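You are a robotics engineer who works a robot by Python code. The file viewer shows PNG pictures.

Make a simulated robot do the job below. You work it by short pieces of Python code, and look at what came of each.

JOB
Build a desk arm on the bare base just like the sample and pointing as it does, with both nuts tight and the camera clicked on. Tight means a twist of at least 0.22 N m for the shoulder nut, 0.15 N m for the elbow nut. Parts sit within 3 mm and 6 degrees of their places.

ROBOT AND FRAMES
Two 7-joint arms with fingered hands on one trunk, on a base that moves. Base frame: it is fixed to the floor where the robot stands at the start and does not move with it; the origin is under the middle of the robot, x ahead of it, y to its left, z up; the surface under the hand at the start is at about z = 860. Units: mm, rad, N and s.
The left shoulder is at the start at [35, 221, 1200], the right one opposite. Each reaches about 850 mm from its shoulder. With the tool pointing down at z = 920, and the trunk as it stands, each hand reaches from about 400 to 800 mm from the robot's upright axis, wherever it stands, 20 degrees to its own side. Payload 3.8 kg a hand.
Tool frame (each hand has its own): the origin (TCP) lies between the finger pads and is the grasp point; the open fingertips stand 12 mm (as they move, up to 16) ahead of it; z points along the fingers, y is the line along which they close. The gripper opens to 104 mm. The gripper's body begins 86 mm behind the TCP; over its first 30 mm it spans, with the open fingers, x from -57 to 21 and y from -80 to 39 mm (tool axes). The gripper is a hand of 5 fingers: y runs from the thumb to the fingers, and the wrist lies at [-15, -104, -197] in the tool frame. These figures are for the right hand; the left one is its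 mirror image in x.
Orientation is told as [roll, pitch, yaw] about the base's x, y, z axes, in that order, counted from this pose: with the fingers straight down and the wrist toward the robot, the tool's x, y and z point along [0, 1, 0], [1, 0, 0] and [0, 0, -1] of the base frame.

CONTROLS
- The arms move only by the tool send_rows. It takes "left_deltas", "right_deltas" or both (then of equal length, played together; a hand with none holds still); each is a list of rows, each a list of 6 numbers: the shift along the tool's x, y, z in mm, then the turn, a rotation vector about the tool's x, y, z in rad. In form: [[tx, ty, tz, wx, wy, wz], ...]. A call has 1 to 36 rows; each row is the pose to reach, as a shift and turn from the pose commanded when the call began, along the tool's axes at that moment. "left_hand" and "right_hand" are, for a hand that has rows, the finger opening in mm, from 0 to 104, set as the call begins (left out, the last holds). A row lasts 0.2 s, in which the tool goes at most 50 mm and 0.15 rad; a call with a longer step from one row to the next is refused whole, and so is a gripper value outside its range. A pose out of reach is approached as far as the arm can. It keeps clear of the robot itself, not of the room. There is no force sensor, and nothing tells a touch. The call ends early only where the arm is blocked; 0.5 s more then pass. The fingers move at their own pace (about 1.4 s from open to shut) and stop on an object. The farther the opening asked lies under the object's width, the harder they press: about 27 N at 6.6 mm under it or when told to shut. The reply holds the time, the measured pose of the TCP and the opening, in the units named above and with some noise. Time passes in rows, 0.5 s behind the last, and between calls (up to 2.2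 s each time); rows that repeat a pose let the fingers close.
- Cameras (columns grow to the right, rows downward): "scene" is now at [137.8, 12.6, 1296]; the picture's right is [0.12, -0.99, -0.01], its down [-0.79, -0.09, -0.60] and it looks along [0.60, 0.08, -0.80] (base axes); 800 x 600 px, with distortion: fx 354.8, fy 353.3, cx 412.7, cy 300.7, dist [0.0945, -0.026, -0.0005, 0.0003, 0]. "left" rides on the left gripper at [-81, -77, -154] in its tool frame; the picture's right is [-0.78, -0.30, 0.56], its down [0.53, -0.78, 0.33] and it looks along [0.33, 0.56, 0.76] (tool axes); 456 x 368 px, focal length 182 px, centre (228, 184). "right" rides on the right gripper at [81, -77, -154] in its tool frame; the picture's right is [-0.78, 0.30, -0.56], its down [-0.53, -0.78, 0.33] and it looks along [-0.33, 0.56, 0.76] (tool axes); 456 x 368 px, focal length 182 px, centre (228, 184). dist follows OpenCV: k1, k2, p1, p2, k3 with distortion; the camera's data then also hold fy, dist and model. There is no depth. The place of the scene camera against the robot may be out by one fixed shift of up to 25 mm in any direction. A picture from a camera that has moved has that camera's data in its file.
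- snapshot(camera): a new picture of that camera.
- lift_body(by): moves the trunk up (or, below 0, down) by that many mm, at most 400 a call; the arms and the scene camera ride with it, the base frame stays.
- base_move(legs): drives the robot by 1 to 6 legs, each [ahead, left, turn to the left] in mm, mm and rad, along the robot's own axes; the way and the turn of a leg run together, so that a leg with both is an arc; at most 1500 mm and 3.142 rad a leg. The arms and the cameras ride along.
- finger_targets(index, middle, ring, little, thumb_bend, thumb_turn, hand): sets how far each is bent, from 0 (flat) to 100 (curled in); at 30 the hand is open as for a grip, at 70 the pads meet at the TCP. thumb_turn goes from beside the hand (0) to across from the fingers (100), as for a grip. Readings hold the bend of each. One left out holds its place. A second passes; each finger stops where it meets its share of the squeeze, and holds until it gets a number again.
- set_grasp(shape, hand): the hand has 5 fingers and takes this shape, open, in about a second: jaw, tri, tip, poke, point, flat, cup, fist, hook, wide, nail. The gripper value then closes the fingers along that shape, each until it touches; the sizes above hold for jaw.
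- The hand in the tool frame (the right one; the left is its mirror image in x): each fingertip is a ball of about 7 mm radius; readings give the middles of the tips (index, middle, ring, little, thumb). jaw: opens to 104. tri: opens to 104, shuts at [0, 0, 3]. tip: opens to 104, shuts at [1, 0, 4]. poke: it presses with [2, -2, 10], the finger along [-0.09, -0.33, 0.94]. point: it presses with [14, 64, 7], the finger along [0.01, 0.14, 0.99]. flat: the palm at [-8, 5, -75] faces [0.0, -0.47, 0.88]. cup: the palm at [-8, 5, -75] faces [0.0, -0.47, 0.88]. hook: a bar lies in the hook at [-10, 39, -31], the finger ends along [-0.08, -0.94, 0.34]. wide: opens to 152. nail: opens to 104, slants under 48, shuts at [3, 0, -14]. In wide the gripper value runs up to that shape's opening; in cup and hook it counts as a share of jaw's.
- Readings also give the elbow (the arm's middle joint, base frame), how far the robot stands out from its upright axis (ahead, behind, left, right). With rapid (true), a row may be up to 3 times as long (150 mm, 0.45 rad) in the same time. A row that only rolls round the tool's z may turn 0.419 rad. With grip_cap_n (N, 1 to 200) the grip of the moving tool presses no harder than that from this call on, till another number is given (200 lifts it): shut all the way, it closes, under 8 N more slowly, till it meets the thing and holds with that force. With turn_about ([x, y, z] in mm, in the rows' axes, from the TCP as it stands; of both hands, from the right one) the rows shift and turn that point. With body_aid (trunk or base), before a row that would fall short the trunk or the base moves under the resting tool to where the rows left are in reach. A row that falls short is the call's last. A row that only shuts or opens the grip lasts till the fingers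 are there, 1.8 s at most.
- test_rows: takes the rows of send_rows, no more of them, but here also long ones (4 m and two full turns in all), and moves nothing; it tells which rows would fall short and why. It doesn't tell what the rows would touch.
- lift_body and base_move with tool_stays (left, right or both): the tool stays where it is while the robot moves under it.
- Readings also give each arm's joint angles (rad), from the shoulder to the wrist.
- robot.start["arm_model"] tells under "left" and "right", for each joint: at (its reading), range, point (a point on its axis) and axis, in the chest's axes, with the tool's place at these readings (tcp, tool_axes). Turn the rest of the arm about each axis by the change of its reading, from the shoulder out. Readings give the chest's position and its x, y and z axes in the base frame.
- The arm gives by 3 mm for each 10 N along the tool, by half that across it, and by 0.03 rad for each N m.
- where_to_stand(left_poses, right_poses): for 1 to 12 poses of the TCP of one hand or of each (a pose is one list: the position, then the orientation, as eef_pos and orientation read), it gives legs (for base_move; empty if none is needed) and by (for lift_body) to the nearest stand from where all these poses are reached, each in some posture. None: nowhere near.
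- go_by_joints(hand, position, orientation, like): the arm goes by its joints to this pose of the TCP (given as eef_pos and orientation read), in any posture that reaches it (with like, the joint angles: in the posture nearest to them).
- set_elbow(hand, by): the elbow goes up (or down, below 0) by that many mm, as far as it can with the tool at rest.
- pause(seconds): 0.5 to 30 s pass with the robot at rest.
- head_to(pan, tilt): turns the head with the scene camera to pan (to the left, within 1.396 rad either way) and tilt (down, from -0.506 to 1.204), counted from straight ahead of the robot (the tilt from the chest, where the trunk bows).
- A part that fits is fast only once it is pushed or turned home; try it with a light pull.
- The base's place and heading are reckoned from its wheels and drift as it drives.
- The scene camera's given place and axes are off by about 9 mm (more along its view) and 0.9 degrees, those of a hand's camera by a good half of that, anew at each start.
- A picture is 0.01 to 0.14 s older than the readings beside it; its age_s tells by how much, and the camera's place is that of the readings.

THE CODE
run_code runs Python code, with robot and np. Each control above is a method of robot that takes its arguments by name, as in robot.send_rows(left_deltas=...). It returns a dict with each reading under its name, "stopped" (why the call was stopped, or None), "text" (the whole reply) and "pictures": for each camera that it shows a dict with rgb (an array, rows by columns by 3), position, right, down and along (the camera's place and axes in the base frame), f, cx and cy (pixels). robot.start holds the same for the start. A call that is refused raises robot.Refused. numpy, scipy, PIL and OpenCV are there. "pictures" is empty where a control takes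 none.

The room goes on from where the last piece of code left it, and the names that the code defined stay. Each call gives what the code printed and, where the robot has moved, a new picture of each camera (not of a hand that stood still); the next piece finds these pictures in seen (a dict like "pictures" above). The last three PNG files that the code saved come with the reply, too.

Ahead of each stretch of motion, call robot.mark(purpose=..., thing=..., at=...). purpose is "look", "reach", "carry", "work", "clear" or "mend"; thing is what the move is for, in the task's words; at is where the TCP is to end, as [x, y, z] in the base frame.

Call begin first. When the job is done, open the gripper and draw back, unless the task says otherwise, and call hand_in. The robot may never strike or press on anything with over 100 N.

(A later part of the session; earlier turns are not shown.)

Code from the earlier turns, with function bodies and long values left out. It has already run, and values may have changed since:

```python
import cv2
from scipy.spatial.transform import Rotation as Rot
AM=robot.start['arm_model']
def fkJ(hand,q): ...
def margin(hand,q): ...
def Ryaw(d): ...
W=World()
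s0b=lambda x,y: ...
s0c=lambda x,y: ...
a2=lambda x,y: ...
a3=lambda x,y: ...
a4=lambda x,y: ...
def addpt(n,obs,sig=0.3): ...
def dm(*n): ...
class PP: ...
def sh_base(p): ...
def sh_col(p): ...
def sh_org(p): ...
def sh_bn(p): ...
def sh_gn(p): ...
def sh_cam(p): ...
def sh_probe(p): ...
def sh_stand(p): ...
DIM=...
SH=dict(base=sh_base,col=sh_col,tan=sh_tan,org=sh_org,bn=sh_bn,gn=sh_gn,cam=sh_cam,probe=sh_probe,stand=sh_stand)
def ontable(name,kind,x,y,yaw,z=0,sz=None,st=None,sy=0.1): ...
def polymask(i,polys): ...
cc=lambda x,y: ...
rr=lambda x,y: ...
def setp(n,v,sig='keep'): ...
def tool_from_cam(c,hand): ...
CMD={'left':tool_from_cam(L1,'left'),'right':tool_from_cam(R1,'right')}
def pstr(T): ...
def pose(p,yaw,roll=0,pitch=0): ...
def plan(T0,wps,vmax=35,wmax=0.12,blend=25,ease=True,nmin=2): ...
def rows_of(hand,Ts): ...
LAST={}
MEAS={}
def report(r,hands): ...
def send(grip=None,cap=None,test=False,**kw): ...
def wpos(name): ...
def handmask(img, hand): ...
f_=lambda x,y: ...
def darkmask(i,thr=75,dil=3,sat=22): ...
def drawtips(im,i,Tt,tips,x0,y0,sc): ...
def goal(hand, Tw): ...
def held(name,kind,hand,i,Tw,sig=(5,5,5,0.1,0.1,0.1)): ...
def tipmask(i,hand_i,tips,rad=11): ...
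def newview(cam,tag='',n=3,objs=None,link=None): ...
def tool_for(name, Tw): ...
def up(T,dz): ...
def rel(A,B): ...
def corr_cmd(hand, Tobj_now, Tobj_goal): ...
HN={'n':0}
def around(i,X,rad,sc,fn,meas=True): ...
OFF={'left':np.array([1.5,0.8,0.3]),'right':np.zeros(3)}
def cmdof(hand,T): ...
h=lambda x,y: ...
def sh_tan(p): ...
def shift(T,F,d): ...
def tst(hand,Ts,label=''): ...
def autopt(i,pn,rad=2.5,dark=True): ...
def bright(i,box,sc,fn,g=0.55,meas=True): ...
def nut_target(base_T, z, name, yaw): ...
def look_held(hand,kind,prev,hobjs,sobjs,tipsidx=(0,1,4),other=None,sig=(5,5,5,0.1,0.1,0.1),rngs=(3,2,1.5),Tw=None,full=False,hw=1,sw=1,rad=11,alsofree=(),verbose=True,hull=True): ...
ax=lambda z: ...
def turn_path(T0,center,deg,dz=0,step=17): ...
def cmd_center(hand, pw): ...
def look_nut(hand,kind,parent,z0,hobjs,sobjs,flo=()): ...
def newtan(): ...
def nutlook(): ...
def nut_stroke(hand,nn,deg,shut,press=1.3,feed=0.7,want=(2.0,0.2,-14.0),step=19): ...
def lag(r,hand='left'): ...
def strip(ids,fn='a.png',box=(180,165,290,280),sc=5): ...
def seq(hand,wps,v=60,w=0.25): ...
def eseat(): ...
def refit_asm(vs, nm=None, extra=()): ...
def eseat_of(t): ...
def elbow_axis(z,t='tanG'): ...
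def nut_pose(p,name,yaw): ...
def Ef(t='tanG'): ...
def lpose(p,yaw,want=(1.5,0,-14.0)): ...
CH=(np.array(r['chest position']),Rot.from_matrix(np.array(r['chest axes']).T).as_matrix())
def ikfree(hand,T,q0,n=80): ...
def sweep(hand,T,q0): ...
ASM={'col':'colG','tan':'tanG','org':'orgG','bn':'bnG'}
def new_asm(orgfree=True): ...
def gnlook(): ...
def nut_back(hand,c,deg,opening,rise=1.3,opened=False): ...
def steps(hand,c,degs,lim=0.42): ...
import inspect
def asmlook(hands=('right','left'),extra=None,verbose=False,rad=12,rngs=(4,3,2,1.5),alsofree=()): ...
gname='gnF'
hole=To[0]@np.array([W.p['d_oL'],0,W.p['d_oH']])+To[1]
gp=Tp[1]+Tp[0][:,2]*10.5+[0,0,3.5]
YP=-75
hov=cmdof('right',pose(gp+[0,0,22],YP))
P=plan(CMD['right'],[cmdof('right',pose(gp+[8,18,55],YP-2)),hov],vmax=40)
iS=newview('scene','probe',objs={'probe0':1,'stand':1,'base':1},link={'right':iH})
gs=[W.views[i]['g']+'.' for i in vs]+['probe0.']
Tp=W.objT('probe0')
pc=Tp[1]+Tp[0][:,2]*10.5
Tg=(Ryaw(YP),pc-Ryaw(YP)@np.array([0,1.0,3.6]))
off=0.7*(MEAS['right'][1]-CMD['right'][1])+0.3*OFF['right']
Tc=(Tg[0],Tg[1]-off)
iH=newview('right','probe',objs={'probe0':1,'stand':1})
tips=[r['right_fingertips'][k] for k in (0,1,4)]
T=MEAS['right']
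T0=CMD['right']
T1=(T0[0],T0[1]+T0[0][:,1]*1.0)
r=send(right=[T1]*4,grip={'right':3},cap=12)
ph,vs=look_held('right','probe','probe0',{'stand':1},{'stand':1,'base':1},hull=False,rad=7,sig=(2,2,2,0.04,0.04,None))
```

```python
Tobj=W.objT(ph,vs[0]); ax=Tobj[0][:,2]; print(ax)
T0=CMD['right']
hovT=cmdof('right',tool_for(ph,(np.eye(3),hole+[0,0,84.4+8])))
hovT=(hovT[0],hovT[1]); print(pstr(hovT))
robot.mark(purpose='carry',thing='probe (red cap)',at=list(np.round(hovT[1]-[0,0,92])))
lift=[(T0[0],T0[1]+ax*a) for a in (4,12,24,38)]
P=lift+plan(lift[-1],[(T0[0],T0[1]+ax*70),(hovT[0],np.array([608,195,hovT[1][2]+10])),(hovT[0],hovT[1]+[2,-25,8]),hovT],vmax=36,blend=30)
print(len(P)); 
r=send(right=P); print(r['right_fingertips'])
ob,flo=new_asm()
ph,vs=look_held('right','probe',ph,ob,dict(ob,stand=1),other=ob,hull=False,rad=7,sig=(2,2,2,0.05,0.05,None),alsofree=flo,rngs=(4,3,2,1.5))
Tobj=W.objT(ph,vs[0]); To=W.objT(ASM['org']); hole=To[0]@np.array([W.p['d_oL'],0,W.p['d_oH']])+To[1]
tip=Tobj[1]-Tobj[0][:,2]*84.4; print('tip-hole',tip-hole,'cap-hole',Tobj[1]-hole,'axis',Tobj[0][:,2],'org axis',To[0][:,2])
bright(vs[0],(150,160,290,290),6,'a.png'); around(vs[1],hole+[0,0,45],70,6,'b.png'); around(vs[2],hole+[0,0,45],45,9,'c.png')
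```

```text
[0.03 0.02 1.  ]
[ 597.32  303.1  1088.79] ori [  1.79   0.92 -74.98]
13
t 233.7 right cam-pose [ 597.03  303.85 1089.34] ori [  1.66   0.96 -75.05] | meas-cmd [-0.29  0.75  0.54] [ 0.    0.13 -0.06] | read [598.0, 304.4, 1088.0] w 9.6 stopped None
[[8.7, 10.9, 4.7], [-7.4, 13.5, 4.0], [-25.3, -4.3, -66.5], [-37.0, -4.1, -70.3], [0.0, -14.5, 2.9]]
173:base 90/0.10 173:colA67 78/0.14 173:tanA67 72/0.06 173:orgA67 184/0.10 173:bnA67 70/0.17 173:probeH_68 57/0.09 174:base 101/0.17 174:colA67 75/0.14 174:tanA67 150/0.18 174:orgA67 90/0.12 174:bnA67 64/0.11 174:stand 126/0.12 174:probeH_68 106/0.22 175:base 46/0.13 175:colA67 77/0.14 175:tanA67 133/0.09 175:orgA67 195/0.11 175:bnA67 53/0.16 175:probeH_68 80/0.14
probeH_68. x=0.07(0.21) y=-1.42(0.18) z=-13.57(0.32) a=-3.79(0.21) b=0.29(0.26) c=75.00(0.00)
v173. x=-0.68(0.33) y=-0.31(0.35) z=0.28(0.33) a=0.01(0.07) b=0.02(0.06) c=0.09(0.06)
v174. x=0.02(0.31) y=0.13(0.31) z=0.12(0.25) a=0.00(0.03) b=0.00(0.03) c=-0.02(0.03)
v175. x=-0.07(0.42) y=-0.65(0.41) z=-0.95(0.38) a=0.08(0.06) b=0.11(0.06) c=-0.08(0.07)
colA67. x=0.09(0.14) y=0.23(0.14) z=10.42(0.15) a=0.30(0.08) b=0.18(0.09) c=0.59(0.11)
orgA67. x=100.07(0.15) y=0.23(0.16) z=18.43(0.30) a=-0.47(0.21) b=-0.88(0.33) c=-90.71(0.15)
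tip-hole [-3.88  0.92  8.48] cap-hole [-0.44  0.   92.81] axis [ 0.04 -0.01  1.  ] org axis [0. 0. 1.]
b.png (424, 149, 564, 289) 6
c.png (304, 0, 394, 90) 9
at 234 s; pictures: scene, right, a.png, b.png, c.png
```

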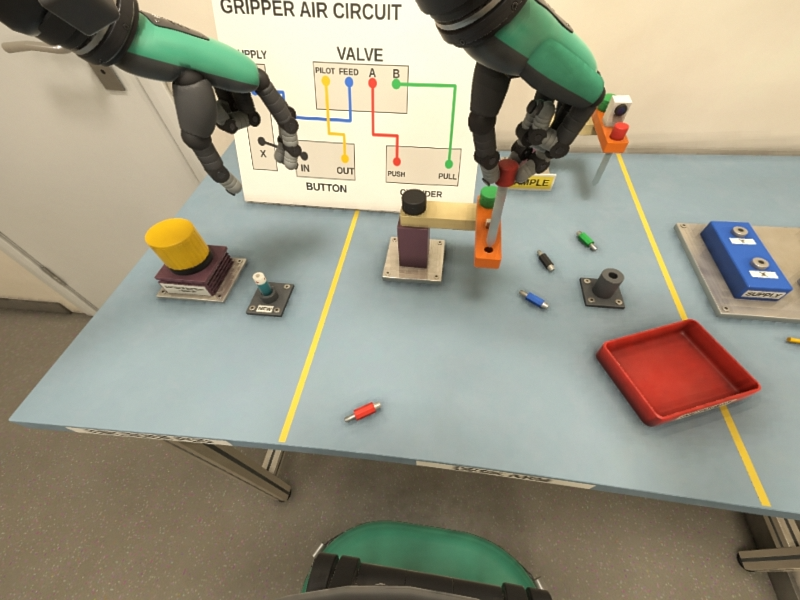

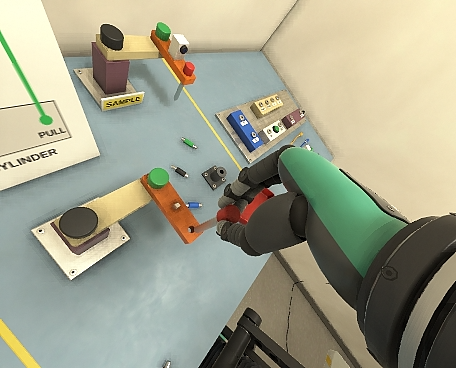

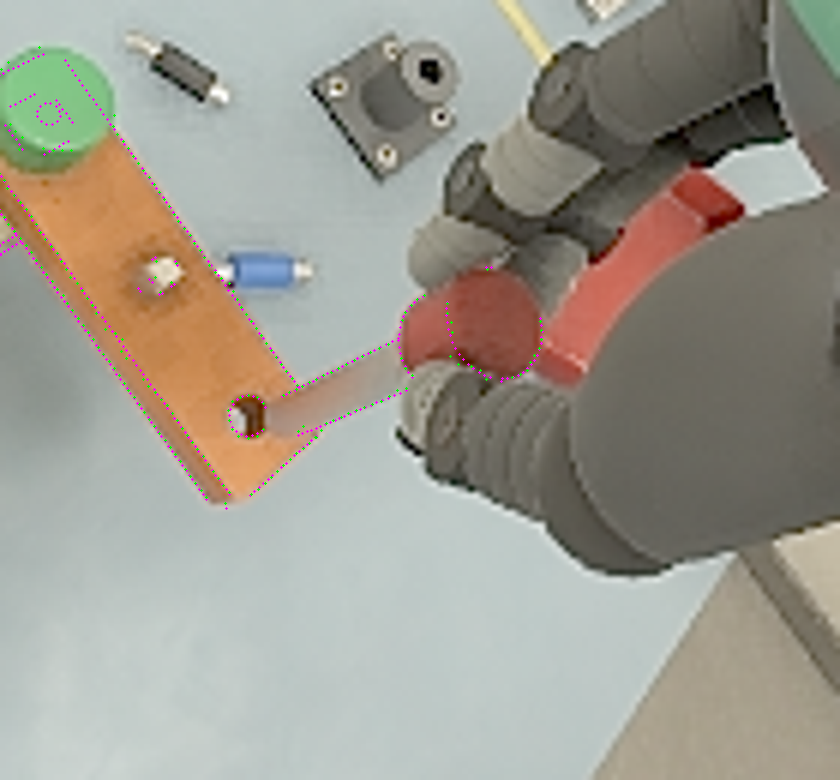

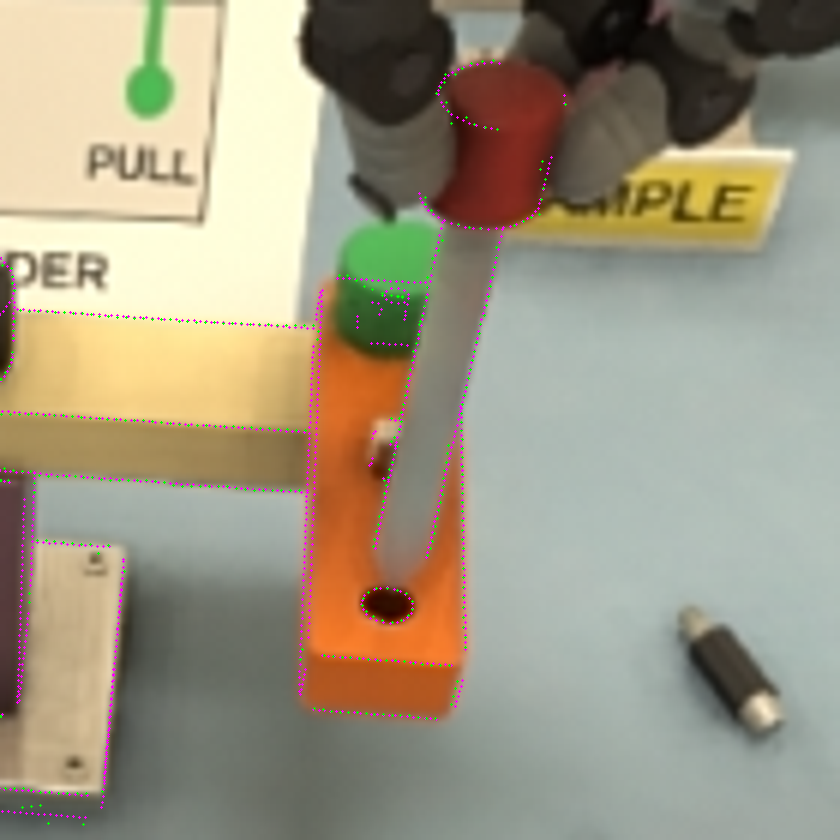

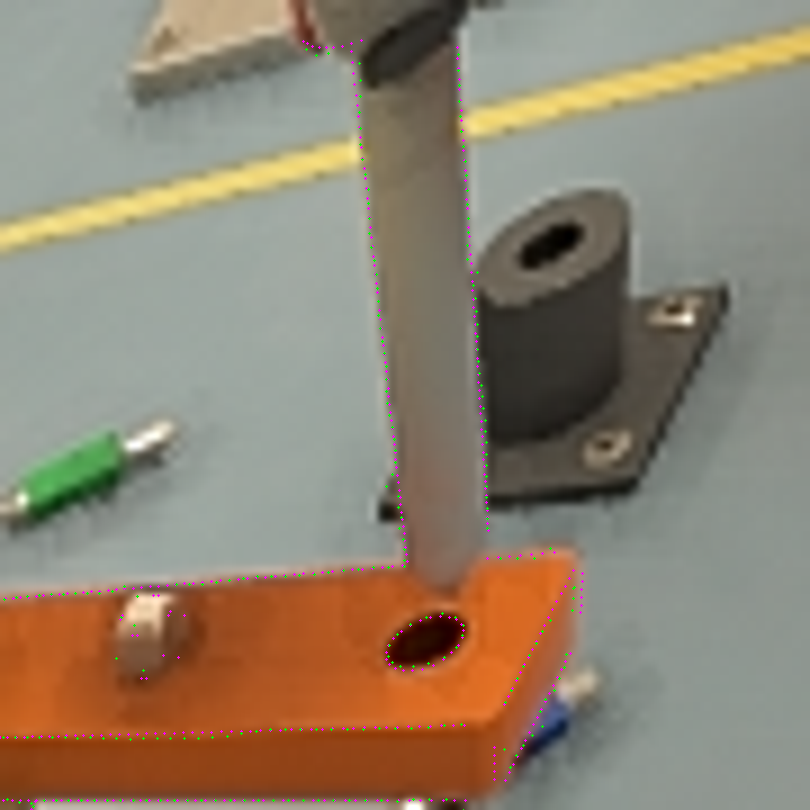

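```python
def upright(Tobj,z,p):
    a=Tobj[0][:,2]; w=np.cross(a,z); Q=Rot.from_rotvec(w).as_matrix(); return (Q@Tobj[0],np.array(p,float))
zax=np.array([0,0,1.0])*0.5+0.5*To[0][:,2]; zax/=np.linalg.norm(zax)
Tg=upright(Tobj,zax,hole+zax*(84.4+4)); Tc=corr_cmd('right',Tobj,Tg); print(pstr(Tc))
P=[Tc,up(Tc,-3),up(Tc,-7),up(Tc,-11),up(Tc,-15),up(Tc,-18)]
r=send(right=P); print(r['right_fingertips'])
ob,flo=new_asm(); ob[gname]=0
del ob[gname]
ph,vs=look_held('right','probe',ph,ob,dict(ob,stand=1),other=ob,hull=False,rad=7,sig=(2,2,2,0.05,0.05,None),alsofree=flo,rngs=(3,2,1.5),verbose=False)
Tobj=W.objT(ph,vs[0]); To=W.objT(ASM['org']); hole=To[0]@np.array([W.p['d_oL'],0,W.p['d_oH']])+To[1]
tip=Tobj[1]-Tobj[0][:,2]*84.4; print('tip-hole',tip-hole,'cap-hole',Tobj[1]-hole,'axis',Tobj[0][:,2].round(3).tolist(),'org axis',To[0][:,2].round(3).tolist())
around(vs[1],hole+[0,0,35],60,6,'b.png'); around(vs[2],hole+[0,0,25],45,9,'c.png')
```

```text
[ 597.36  303.35 1084.41] ori [  3.79  -0.32 -74.97]
t 235.2 right cam-pose [ 599.14  306.74 1064.44] ori [  3.86  -0.35 -75.02] | meas-cmd [ 1.78  3.39 -1.97] [-0.01 -0.08 -0.05] | read [599.6, 305.9, 1064.8] w 9.6 stopped None
[[8.7, 10.9, 4.7], [-7.4, 13.5, 4.0], [-25.3, -4.3, -66.5], [-37.0, -4.1, -70.3], [0.0, -14.5, 2.9]]
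probeH_70. x=0.35(0.21) y=-1.75(0.17) z=-13.89(0.32) a=-4.72(0.25) b=0.15(0.35) c=75.00(0.00)
v176. x=0.97(0.32) y=-0.66(0.34) z=-0.36(0.31) a=0.03(0.07) b=0.12(0.06) c=0.00(0.06)
v177. x=-0.05(0.31) y=0.12(0.31) z=0.11(0.25) a=0.00(0.03) b=0.01(0.03) c=-0.02(0.03)
v178. x=-0.05(0.42) y=-0.61(0.41) z=-0.95(0.39) a=0.09(0.06) b=0.11(0.06) c=-0.08(0.07)
colA69. x=0.20(0.15) y=0.30(0.14) z=10.32(0.15) a=0.28(0.08) b=0.16(0.09) c=0.60(0.10)
orgA69. x=100.15(0.15) y=0.14(0.15) z=18.53(0.31) a=-0.35(0.22) b=-0.94(0.33) c=-91.12(0.15)
tip-hole [ -0.36   0.05 -14.94] cap-hole [ 0.86  0.81 69.45] axis [0.014, 0.009, 1.0] org axis [0.001, 0.004, 1.0]
b.png (432, 166, 552, 286) 6
c.png (304, 10, 394, 100) 9
at 235 s; pictures: scene, right, b.png, c.png
```

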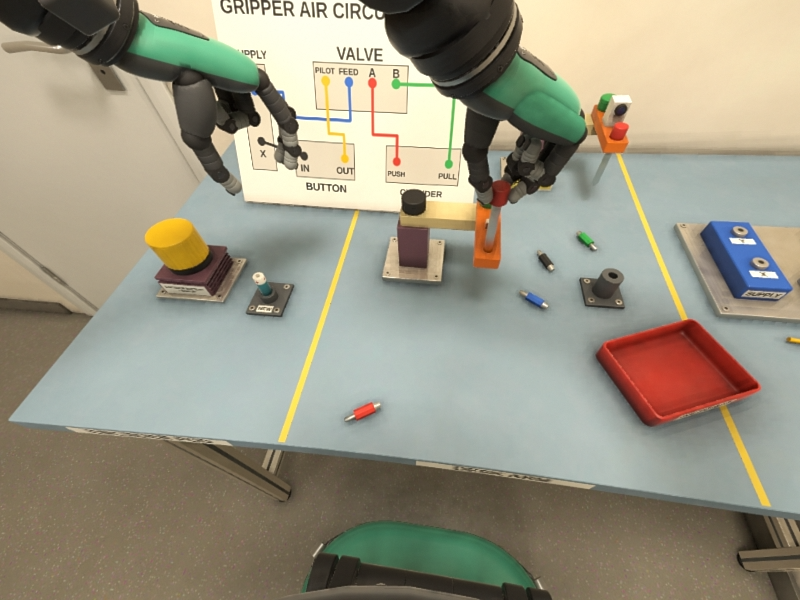

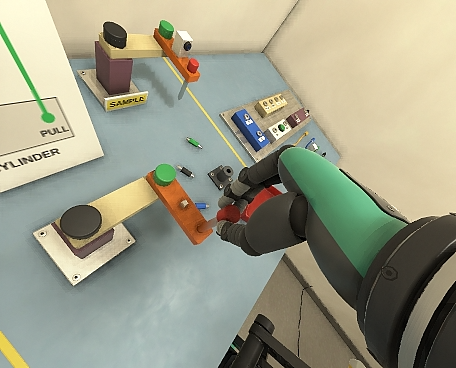

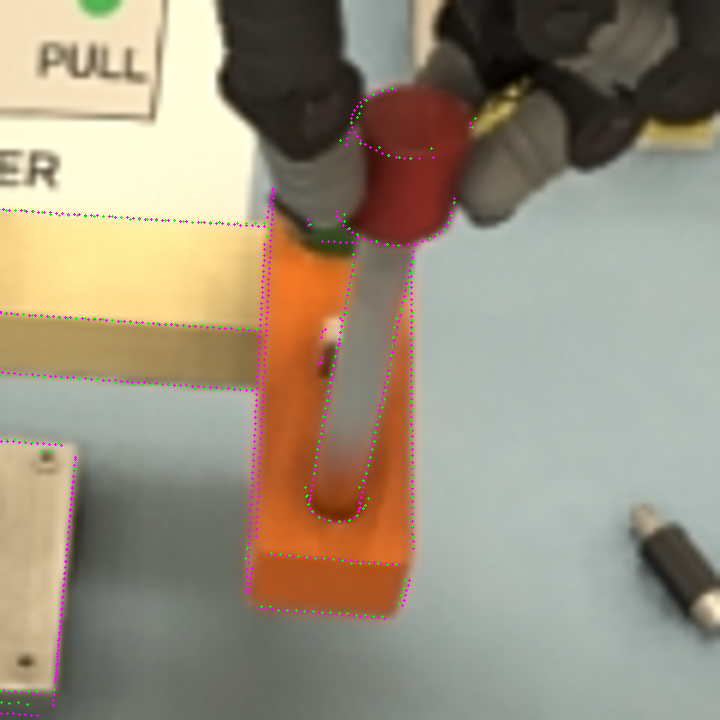

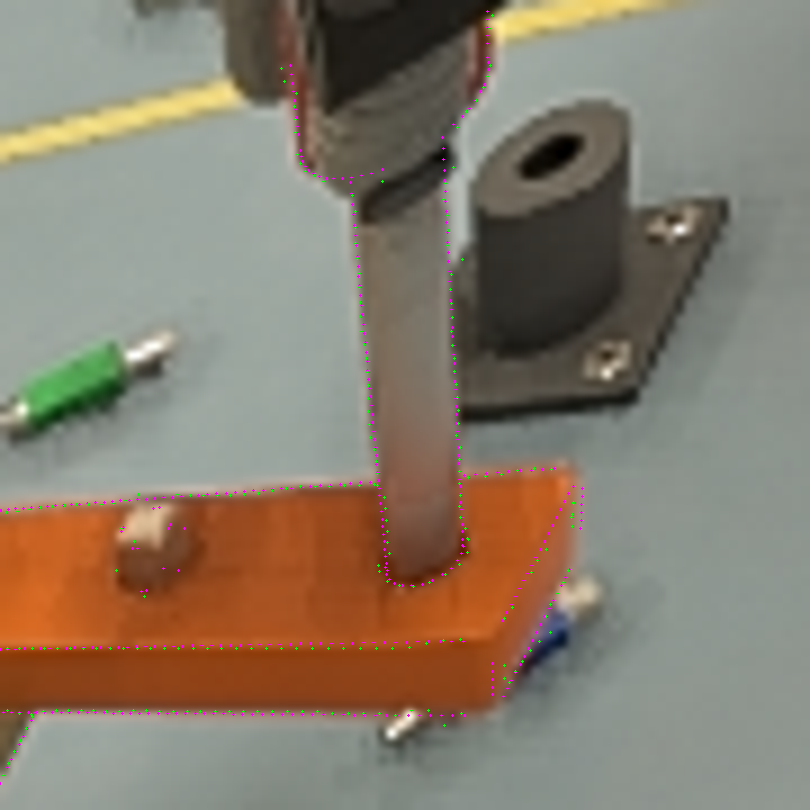

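```python
Tg=upright(Tobj,zax,hole+zax*69.45); 
Tc=corr_cmd('right',Tobj,(Tobj[0],Tg[1])); Tc=(Tc[0],0.85*Tc[1]+0.15*CMD['right'][1]); print(pstr(Tc))
P=[(Tc[0],Tc[1]-zax*a) for a in (4,14,27,40,52,61,66,68.6)]
r=send(right=P); print(r['right_fingertips'])
ob,flo=new_asm()
ph,vs=look_held('right','probe',ph,ob,dict(ob,stand=1),other=ob,hull=False,rad=7,sig=(2,2,3,0.05,0.05,None),alsofree=flo,rngs=(3,2,1.5),verbose=False)
Tobj=W.objT(ph,vs[0]); To=W.objT(ASM['org']); hole=To[0]@np.array([W.p['d_oL'],0,W.p['d_oH']])+To[1]
print('cap-hole',Tobj[1]-hole,'axis',Tobj[0][:,2].round(3).tolist(),'org axis',To[0][:,2].round(3).tolist())
around(vs[1],hole+[0,0,-10],50,8,'b.png'); around(vs[2],hole+[0,0,-10],50,8,'c.png')
```

```text
[ 596.71  302.72 1066.41] ori [  3.79  -0.32 -74.97]
t 237.2 right cam-pose [598.41 304.7  998.51] ori [  3.91  -0.22 -75.01] | meas-cmd [1.79 2.05 0.7 ] [ 0.13 -0.1  -0.04] | read [599.6, 303.0, 998.0] w 9.5 stopped None
[[8.7, 10.9, 4.7], [-7.4, 13.5, 4.0], [-25.3, -4.3, -66.5], [-37.0, -4.1, -70.3], [-0.2, -15.2, 3.2]]
probeH_72. x=0.30(0.26) y=-2.02(0.22) z=-14.28(0.44) a=-3.68(0.30) b=1.28(0.43) c=75.00(0.00)
v179. x=0.35(0.29) y=-0.59(0.30) z=0.41(0.25) a=0.00(0.07) b=0.18(0.06) c=0.12(0.06)
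v180. x=0.05(0.31) y=0.06(0.32) z=0.02(0.25) a=-0.00(0.03) b=-0.00(0.03) c=-0.01(0.03)
v181. x=-0.03(0.42) y=-0.58(0.42) z=-0.99(0.41) a=0.11(0.06) b=0.11(0.06) c=-0.08(0.07)
colA71. x=0.09(0.14) y=0.33(0.13) z=10.41(0.15) a=0.35(0.08) b=0.14(0.08) c=0.89(0.09)
orgA71. x=100.27(0.15) y=0.10(0.15) z=18.45(0.27) a=-0.85(0.20) b=-0.68(0.29) c=-91.24(0.14)
cap-hole [-0.34 -0.68  1.57] axis [0.001, -0.016, 1.0] org axis [0.008, -0.003, 1.0]
b.png (436, 204, 536, 304) 8
c.png (300, 26, 400, 126) 8
at 237 s; pictures: scene, right, b.png, c.png
```

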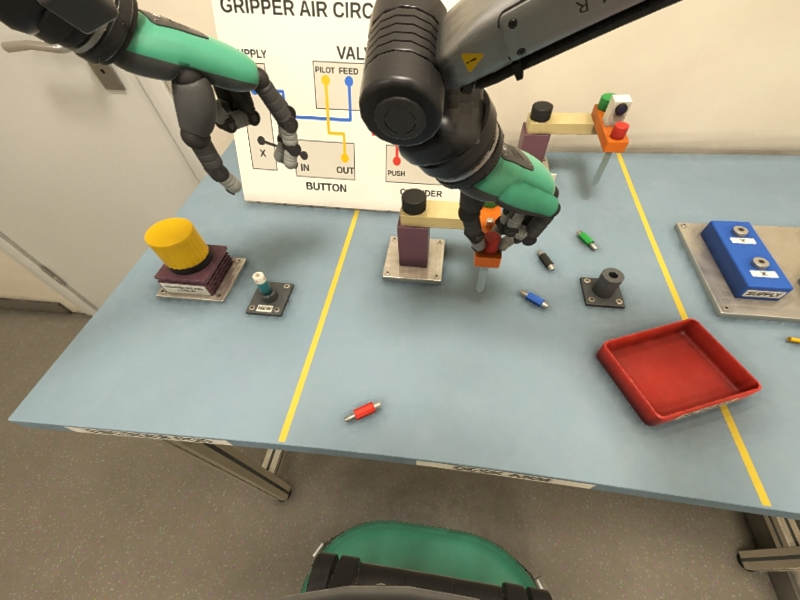

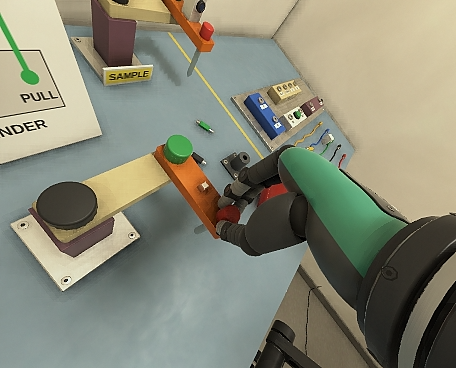

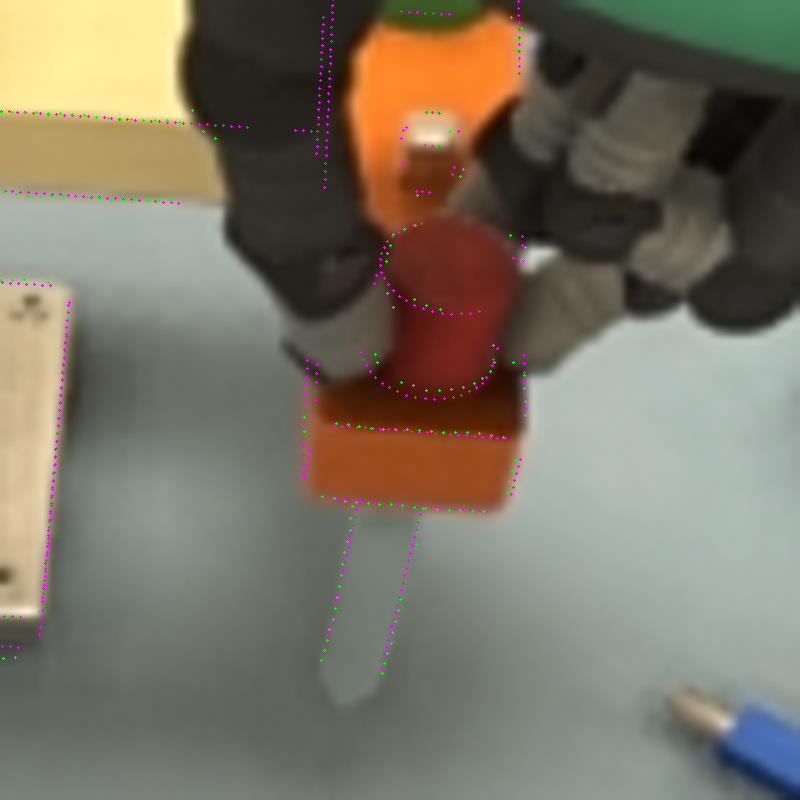

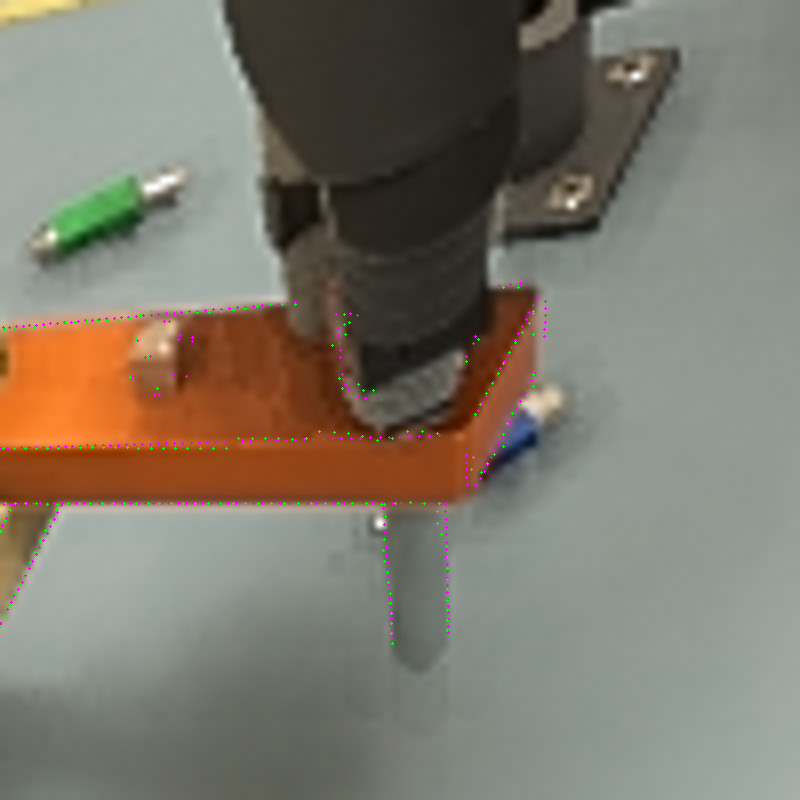

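```python
T0=CMD['right']
r=send(right=[up(T0,-1.0),up(T0,-1.0)],grip={'right':36})
robot.mark(purpose='clear',thing='probe (red cap)',at=[560,150,1085])
T1=CMD['right']; Te=pose([560,150,1085],-60)
P=plan(T1,[up(T1,40),(pose([592,270,1070],-72)),Te],vmax=42,blend=25)
r=send(right=P,grip={'right':46}); print(len(P),r['right_joint angles'])
```

```text
t 238.1 right cam-pose [598.54 304.45 998.03] ori [  3.94  -0.25 -75.04] | meas-cmd [1.92 1.8  1.22] [ 0.1  -0.13 -0.07] | read [600.3, 303.1, 995.8] w 18.3 stopped None
t 240.1 right cam-pose [ 559.99  149.8  1086.04] ori [  0.18   0.09 -59.67] | meas-cmd [-0.01 -0.2   1.04] [ 0.16 -0.11  0.33] | read [562.4, 148.1, 1086.0] w 46.8 stopped None
7 [2.424, 0.798, -2.115, 2.159, -1.689, 1.639, -1.08]
at 240 s; pictures: scene, right
```

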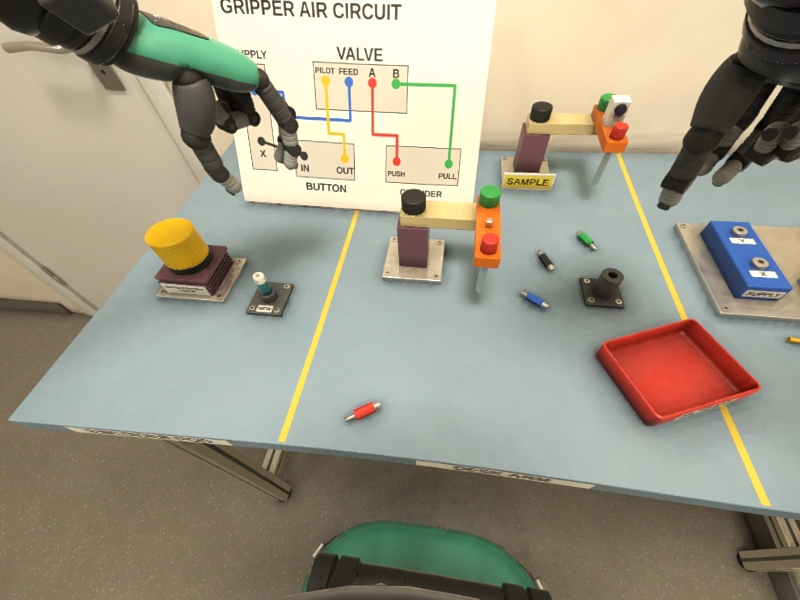

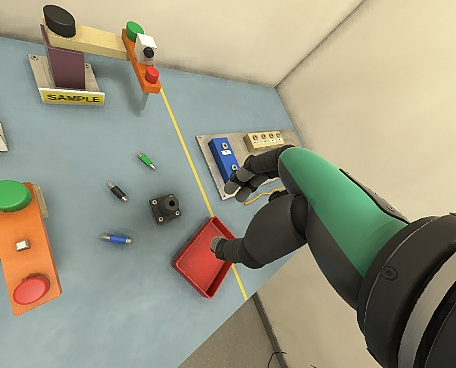

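```python
def fullfit(hands=('left',),withcam=False,tag='fin',mask_tips=False,rngs=(3,2,1.5)):
    ob,flo=new_asm(); k=HN['n']; N={}
    N['gn']='gnA%d'%k; W.addobj(N['gn'],SH['gn'],DIM['gn'],[W.p['d_aL'],0,34.3,0,0,0],[0.3,0.3,2,0.01,0.01,None],ASM['tan'])
    N['probe']='prA%d'%k; W.addobj(N['probe'],SH['probe'],DIM['probe'],[W.p['d_oL'],0,16,0,0,0],[0.4,0.4,3,0.015,0.015,None],ASM['org'])
    if withcam:
        N['cam']='kA%d'%k; W.addobj(N['cam'],SH['cam'],DIM['cam'],[W.p['d_opX'],0,withcam,0,0,0],[1,1,4,0.03,0.03,0.05],ASM['org'])
    ob.update({v:1 for v in N.values()}); flo=flo+[v+'.' for v in N.values()]
    vs=[];link={}
    for h in hands:
        i=newview(h,tag,objs=dict(ob)); vs.append(i); link[h]=i
    iS=newview('scene',tag,objs=dict(ob,stand=1),link=link); vs.append(iS)
    if mask_tips:
        r=LAST['r']
        for h in hands:
            tips=[r[h+'_fingertips'][k] for k in (0,1,4)]
            for i in vs:
                try: m=tipmask(i,link[h],tips,mask_tips)
                except Exception as e: continue
                W.views[i]['mask']=m if W.views[i].get('mask') is None else (W.views[i]['mask']|m)
    gs=[W.views[i]['g']+'.' for i in vs]+flo
    W.fit(vs,rngs=rngs,solveviews=vs,free=lambda n:any(n.startswith(g) for g in gs),verbose=False)
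    W.show(*flo)
    for h in hands: MEAS[h]=W.toolT(link[h])
    return N,vs
N,vs=fullfit(('left','right'))
print(pstr(W.objT(ASM['org'])))
around(vs[-1],W.objT(ASM['org'])[1]+[-40,20,0],65,6,'a.png'); around(vs[0],W.objT(ASM['org'])[1]+[-40,20,0],65,6,'b.png')
r=LAST['r']; print(r['text'])
print(CH)
```

```text
colA73. x=0.19(0.17) y=0.19(0.15) z=10.45(0.16) a=0.20(0.10) b=0.17(0.12) c=0.70(0.13)
orgA73. x=100.15(0.13) y=-0.02(0.15) z=18.54(0.27) a=-0.40(0.20) b=-0.64(0.24) c=-91.01(0.15)
gnA73. x=100.01(0.15) y=0.23(0.19) z=34.51(0.25) a=-0.60(0.41) b=-0.46(0.42) c=0.00(0.00)
prA73. x=87.85(0.13) y=-0.08(0.12) z=16.03(0.21) a=0.10(0.34) b=0.25(0.35) c=0.00(0.00)
[683.43 286.83 967.15] ori [ 179.93   -0.   -101.24]
a.png (411, 167, 541, 297) 6
b.png (251, 22, 381, 152) 6
time_s: 240.1
left_eef_pos: [658.3, 552.9, 1063.8]
left_orientation: [0.001, -0.005, -0.787]
left_gripper_width: 50.0
left_shape: tri
left_bend: [51.0, 51.0, 95.0, 96.0, 50.0, 100.0]
left_fingertips: [[-9.1, 31.8, 3.9], [9.1, 31.9, 4.4], [25.0, -7.7, -55.9], [35.5, -6.9, -62.4], [-1.2, -33.3, 2.5]]
left_joint angles: [2.049, 1.347, -1.805, 2.133, 1.588, -1.012, 0.22]
left_elbow: [383.7, 889.8, 1228.7]
right_eef_pos: [562.4, 148.1, 1086.0]
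right_orientation: [0.005, 0.001, -1.04]
right_gripper_width: 46.8
right_shape: tri
right_bend: [52.0, 52.0, 95.0, 96.0, 52.0, 100.0]
right_fingertips: [[9.5, 29.8, 3.9], [-7.6, 29.7, 4.2], [-24.7, -7.4, -55.0], [-36.0, -8.3, -61.7], [0.0, -30.8, 3.1]]
right_joint angles: [2.424, 0.798, -2.115, 2.159, -1.689, 1.639, -1.08]
right_elbow: [290.7, -21.0, 1345.1]
right joints allow a turn about the tool's z of: [4.538, -1.571]
trunk travel left (down, up): [-275.0, 181.0]
robot x, y, heading: [170.4, 424.4, -0.189]
stands out: [519.0, 364.0, 568.0, 483.0]
chest position: [164.7, 424.2, 1204.2]
chest axes: [[0.9779, -0.1903, -0.0866], [0.1911, 0.9816, 0.0002], [0.085, -0.0167, 0.9962]]
head pan, tilt: [0.12, 0.838]
(array([ 164.8,  425.9, 1202.5]), array([[ 0.98,  0.19,  0.09],
       [-0.19,  0.98, -0.02],
       [-0.09, -0.  ,  1.  ]]))
at 240 s; pictures: a.png, b.png
```

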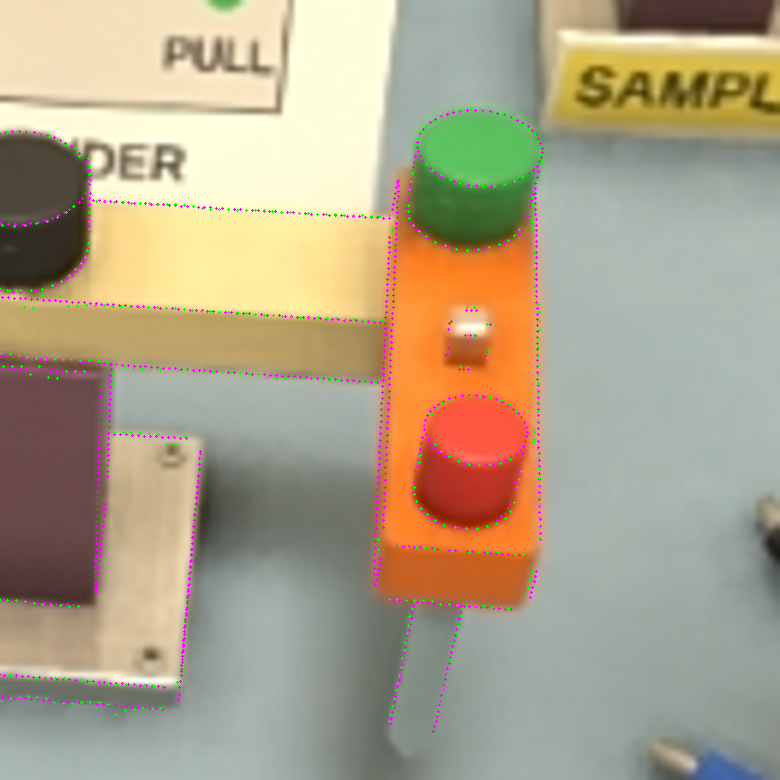

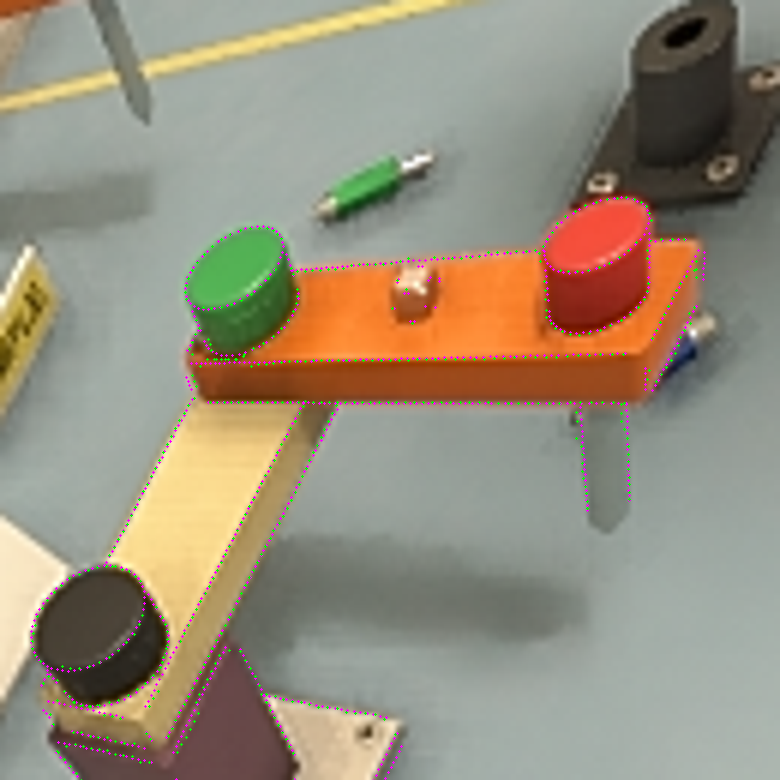

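```python
n=len(W.views)
for i in range(163,n): v=W.views[i]; print(i,v['cam'],v['tag'],end=' | ')
print()
def refit(ids,withprobe):
    ob,flo=new_asm(); k=HN['n']
    g='gnR%d'%k; W.addobj(g,SH['gn'],DIM['gn'],[W.p['d_aL'],0,34.3,0,0,0],[0.3,0.3,2,0.01,0.01,None],ASM['tan']); ob[g]=1; flo=flo+[g+'.']
    old=[(W.views[i]['objs'],W.views[i].get('mask')) for i in ids]
    To_=W.objT(ASM['org']); hc=To_[0]@np.array([88,0,22])+To_[1]
    for i in ids:
        v=W.views[i]; v['objs']=dict(ob)
        m=np.zeros(v['img'].shape[:2],np.uint8); Tc_=W.camT(i)
        for dz in (-6,0,6,10):
            X=hc+[0,0,dz]; u=W.proj(i,X)[0]; cv2.circle(m,(int(round(u[0])),int(round(u[1]))),int(round(12*v['K'][0]/((X-Tc_[1])@Tc_[0][:,2]))),1,-1)
        v['mask']=m.astype(bool) if v.get('mask') is None else (v['mask']|m.astype(bool))
    gs=[W.views[i]['g']+'.' for i in ids]+flo
    W.fit(ids,rngs=(2,1.5,1.5),solveviews=ids,free=lambda n:any(n.startswith(g) for g in gs),verbose=False)
    W.show(*flo[:2]); print(pstr(W.objT(ASM['org'])))
    for i,(o,m) in zip(ids,old): W.views[i]['objs']=o; W.views[i]['mask']=m
fin=[i for i in range(163,n) if W.views[i]['tag']=='fin' and W.views[i]['cam']!='right']; print(fin)
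refit(fin[:2],False); refit(fin[2:],True)
```

```text
163 left asm | 164 scene asm | 165 right fin | 166 left fin | 167 scene fin | 168 right probe | 169 scene probe | 170 right probe | 171 right probe | 172 scene probe | 173 right probe | 174 scene probe | 175 left probe | 176 right probe | 177 scene probe | 178 left probe | 179 right probe | 180 scene probe | 181 left probe | 182 left fin | 183 right fin | 184 scene fin | 
[166, 167, 182, 184]
colA74. x=0.24(0.17) y=0.24(0.16) z=10.44(0.16) a=0.25(0.10) b=0.20(0.12) c=0.66(0.15)
orgA74. x=100.10(0.16) y=-0.00(0.18) z=18.40(0.31) a=-0.38(0.25) b=-0.73(0.37) c=-90.75(0.20)
[683.47 286.83 966.9 ] ori [ 179.93   -0.03 -101.02]
colA75. x=0.22(0.17) y=0.20(0.16) z=10.43(0.16) a=0.18(0.10) b=0.19(0.12) c=0.69(0.15)
orgA75. x=100.07(0.17) y=-0.01(0.18) z=18.61(0.32) a=-0.43(0.25) b=-1.03(0.38) c=-90.94(0.20)
[683.5  286.93 967.22] ori [ 179.9    -0.4  -101.17]
at 240 s; pictures: none, as the robot has not moved
```

```python
r=LAST['r']; CH=(np.array(r['chest position']),np.array(r['chest axes']).T)
Tk=W.objT('cam0'); gk=Tk[1]+[0,0,28]; YK=-24.8
To=W.objT(ASM['org']); peg=To[0]@np.array([W.p['d_opX'],0,W.p['d_oH']])+To[1]
rr=robot.test_rows(right_deltas=rows_of('right',[pose(gk+[0,0,60],YK),pose(gk,YK)])); print(rr['text'])
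q0=np.array(r['right_joint angles'])
print([ (round(a,2),round(b,2)) for a,b in AM['right']['range']])
for hz in (40,80,120):
    qh,e,el=ikfree('right',pose(gk+[0,0,hz],YK),[1.66,1.78,-1.91,1.38,1.8,-0.6,-0.28]); print(hz,qh,e,el,margin('right',qh).min())
qh,e,el=ikfree('right',pose(gk+[0,0,80],YK),[1.66,1.78,-1.91,1.38,1.8,-0.6,-0.28])
cp,cR=CH
for s in np.linspace(0,1,11):
    q=q0+(qh-q0)*s; X,A,J,ps=fkJ('right',q); X=cR@X+cp; A=cR@A
    print(round(s,1),'tcp',X.round(0),'z',A[:,2].round(2),'cam',(X+A@np.array([81,-77,-154])).round(0),'wrist',(cR@ps[5]+cp).round(0),'elbow',(cR@ps[3]+cp).round(0))
```

```text
right hand would fall short: row 1, 2 (row 1: joint 7 at its end (1 is at the shoulder); short by 54.0 mm and 0.07 rad; another posture of the arm reaches the last pose; with body_aid the robot looks for a place from which the rows are in reach)
right fingertips at the last pose, as now bent (base frame): [[448.0, -313.0, 885.0], [441.0, -328.0, 885.0], [400.0, -328.0, 944.0], [395.0, -338.0, 951.0], [389.0, -296.0, 886.0]]
[(-1.15, 2.97), (-0.4, 2.57), (-2.57, 2.57), (0.03, 2.51), (-2.86, 2.86), (-2.01, 2.01), (-3.0, 3.0)]
40 [ 1.68  1.82 -1.8   1.43  1.73 -0.73 -0.22] 0.05861170244968124 [  62.93  -76.89 1192.9 ] 0.7465351636575537
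80 [ 1.71  1.84 -1.71  1.45  1.68 -0.85 -0.2 ] 0.0014421853123323307 [  57.39  -74.89 1194.18] 0.7243604196108131
120 [ 1.73  1.85 -1.61  1.46  1.65 -0.97 -0.18] 0.011756403343631535 [  56.38  -74.55 1195.98] 0.7200723169573113
0.0 tcp [ 562.  148. 1086.] z [ 0.  0. -1.] cam [ 593.  255. 1240.] wrist [ 496.  230. 1283.] elbow [ 292.  -21. 1344.]
0.1 tcp [ 554.  210. 1067.] z [-0.05  0.51 -0.86] cam [ 613.  218. 1247.] wrist [ 515.  188. 1286.] elbow [ 281.  -41. 1319.]
0.2 tcp [ 571.  260. 1099.] z [ 0.08  0.87 -0.49] cam [ 631.  162. 1251.] wrist [ 529.  140. 1283.] elbow [ 266.  -58. 1294.]
0.3 tcp [ 616.  264. 1163.] z [ 0.37  0.93 -0.03] cam [ 640.   92. 1241.] wrist [ 536.   87. 1275.] elbow [ 248.  -72. 1271.]
0.4 tcp [ 675.  202. 1227.] z [0.69 0.66 0.31] cam [ 633.   17. 1216.] wrist [ 536.   31. 1263.] elbow [ 227.  -82. 1250.]
0.5 tcp [ 720.   81. 1257.] z [0.9  0.16 0.4 ] cam [ 607.  -51. 1178.] wrist [ 525.  -28. 1246.] elbow [ 202.  -90. 1232.]
0.6 tcp [ 727.  -68. 1237.] z [ 0.91 -0.36  0.22] cam [ 567. -101. 1140.] wrist [ 504.  -86. 1227.] elbow [ 175.  -93. 1216.]
0.7 tcp [ 684. -204. 1174.] z [ 0.7  -0.69 -0.16] cam [ 520. -134. 1110.] wrist [ 472. -142. 1208.] elbow [ 146.  -94. 1204.]
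0.8 tcp [ 603. -294. 1090.] z [ 0.39 -0.71 -0.58] cam [ 472. -156. 1097.] wrist [ 429. -194. 1190.] elbow [ 117.  -91. 1197.]
0.9 tcp [ 505. -325. 1013.] z [ 0.12 -0.44 -0.89] cam [ 426. -177. 1102.] wrist [ 376. -240. 1175.] elbow [  87.  -84. 1193.]
1.0 tcp [ 416. -309.  969.] z [-0. -0. -1.] cam [ 380. -203. 1123.] wrist [ 314. -279. 1166.] elbow [  57.  -75. 1194.]
at 240 s; pictures: scene
```

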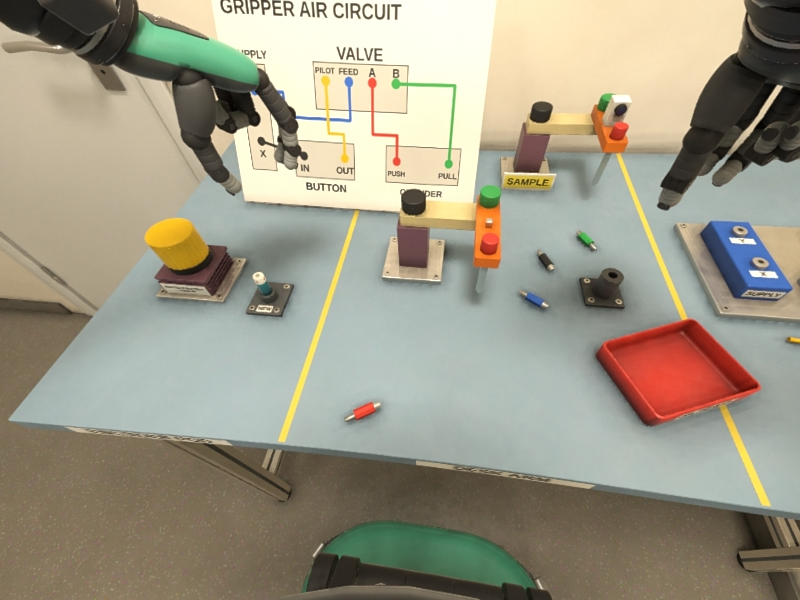

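```python
robot.mark(purpose='reach',thing='camera',at=list(np.round(gk)))
Th=pose(gk+[0,0,75],YK)
try:
    r=robot.go_by_joints(hand='right',position=[float(x) for x in Th[1]],orientation=[0.0,0.0,float(np.radians(YK))],like=[1.71,1.84,-1.71,1.45,1.68,-0.85,-0.2])
    print(r['text']); LAST['r']=r
except robot.Refused as e: print('refused',e)
```

```text
time_s: 244.7
left_eef_pos: [658.5, 553.0, 1063.6]
left_orientation: [0.001, -0.003, -0.787]
left_gripper_width: 50.0
left_shape: tri
left_bend: [51.0, 51.0, 95.0, 96.0, 50.0, 100.0]
left_fingertips: [[-9.1, 31.8, 3.9], [9.1, 31.9, 4.4], [25.0, -7.7, -55.9], [35.5, -6.9, -62.4], [-1.2, -33.3, 2.5]]
left_joint angles: [2.049, 1.347, -1.805, 2.133, 1.588, -1.012, 0.22]
left_elbow: [383.7, 889.8, 1228.7]
right_eef_pos: [415.9, -308.8, 963.9]
right_orientation: [-0.003, 0.0, -0.431]
right_gripper_width: 47.0
right_shape: tri
right_bend: [52.0, 52.0, 95.0, 96.0, 52.0, 100.0]
right_fingertips: [[9.5, 29.8, 3.9], [-7.6, 29.7, 4.2], [-24.7, -7.4, -55.0], [-36.0, -8.3, -61.7], [0.0, -30.8, 3.1]]
right_joint angles: [1.618, 1.834, -1.656, 1.447, 1.717, -0.813, -0.208]
right_elbow: [59.2, -77.1, 1200.3]
trunk travel left (down, up): [-275.0, 181.0]
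robot x, y, heading: [170.4, 424.4, -0.189]
stands out: [519.0, 364.0, 569.0, 738.0]
chest position: [164.9, 424.3, 1204.1]
chest axes: [[0.9779, -0.1904, -0.0869], [0.1911, 0.9816, 0.0], [0.0853, -0.0166, 0.9962]]
head pan, tilt: [0.12, 0.838]
at 245 s; pictures: scene, right
```

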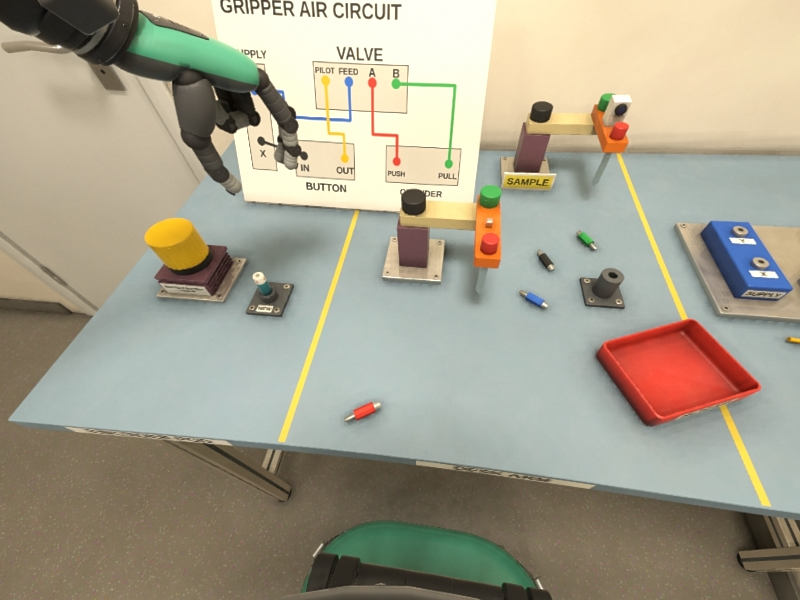

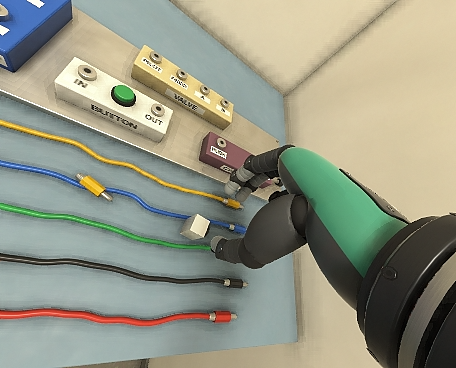

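```python
CMD['right']=Th
W.addobj('cam1',SH['cam'],DIM['cam'],W.v6('cam0'),[4,4,0.7,0.01,0.01,0.05],None) if False else None
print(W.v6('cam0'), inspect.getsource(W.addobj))
iH=newview('right','cam',objs={'cam0':1})
print(pstr(W.toolT(iH)))
bright(iH,(160,185,260,265),8,'a.png',g=0.9,meas=False)
camviews=[i for i,v in enumerate(W.views) if 'cam0' in v['objs']]; print(camviews,[W.views[i]['cam'] for i in camviews])
```

```text
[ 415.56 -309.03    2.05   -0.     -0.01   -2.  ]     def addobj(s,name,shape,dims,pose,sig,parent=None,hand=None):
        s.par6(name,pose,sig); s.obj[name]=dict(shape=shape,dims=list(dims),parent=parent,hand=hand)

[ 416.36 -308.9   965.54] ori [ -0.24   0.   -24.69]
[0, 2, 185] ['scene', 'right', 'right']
at 245 s; pictures: a.png
```

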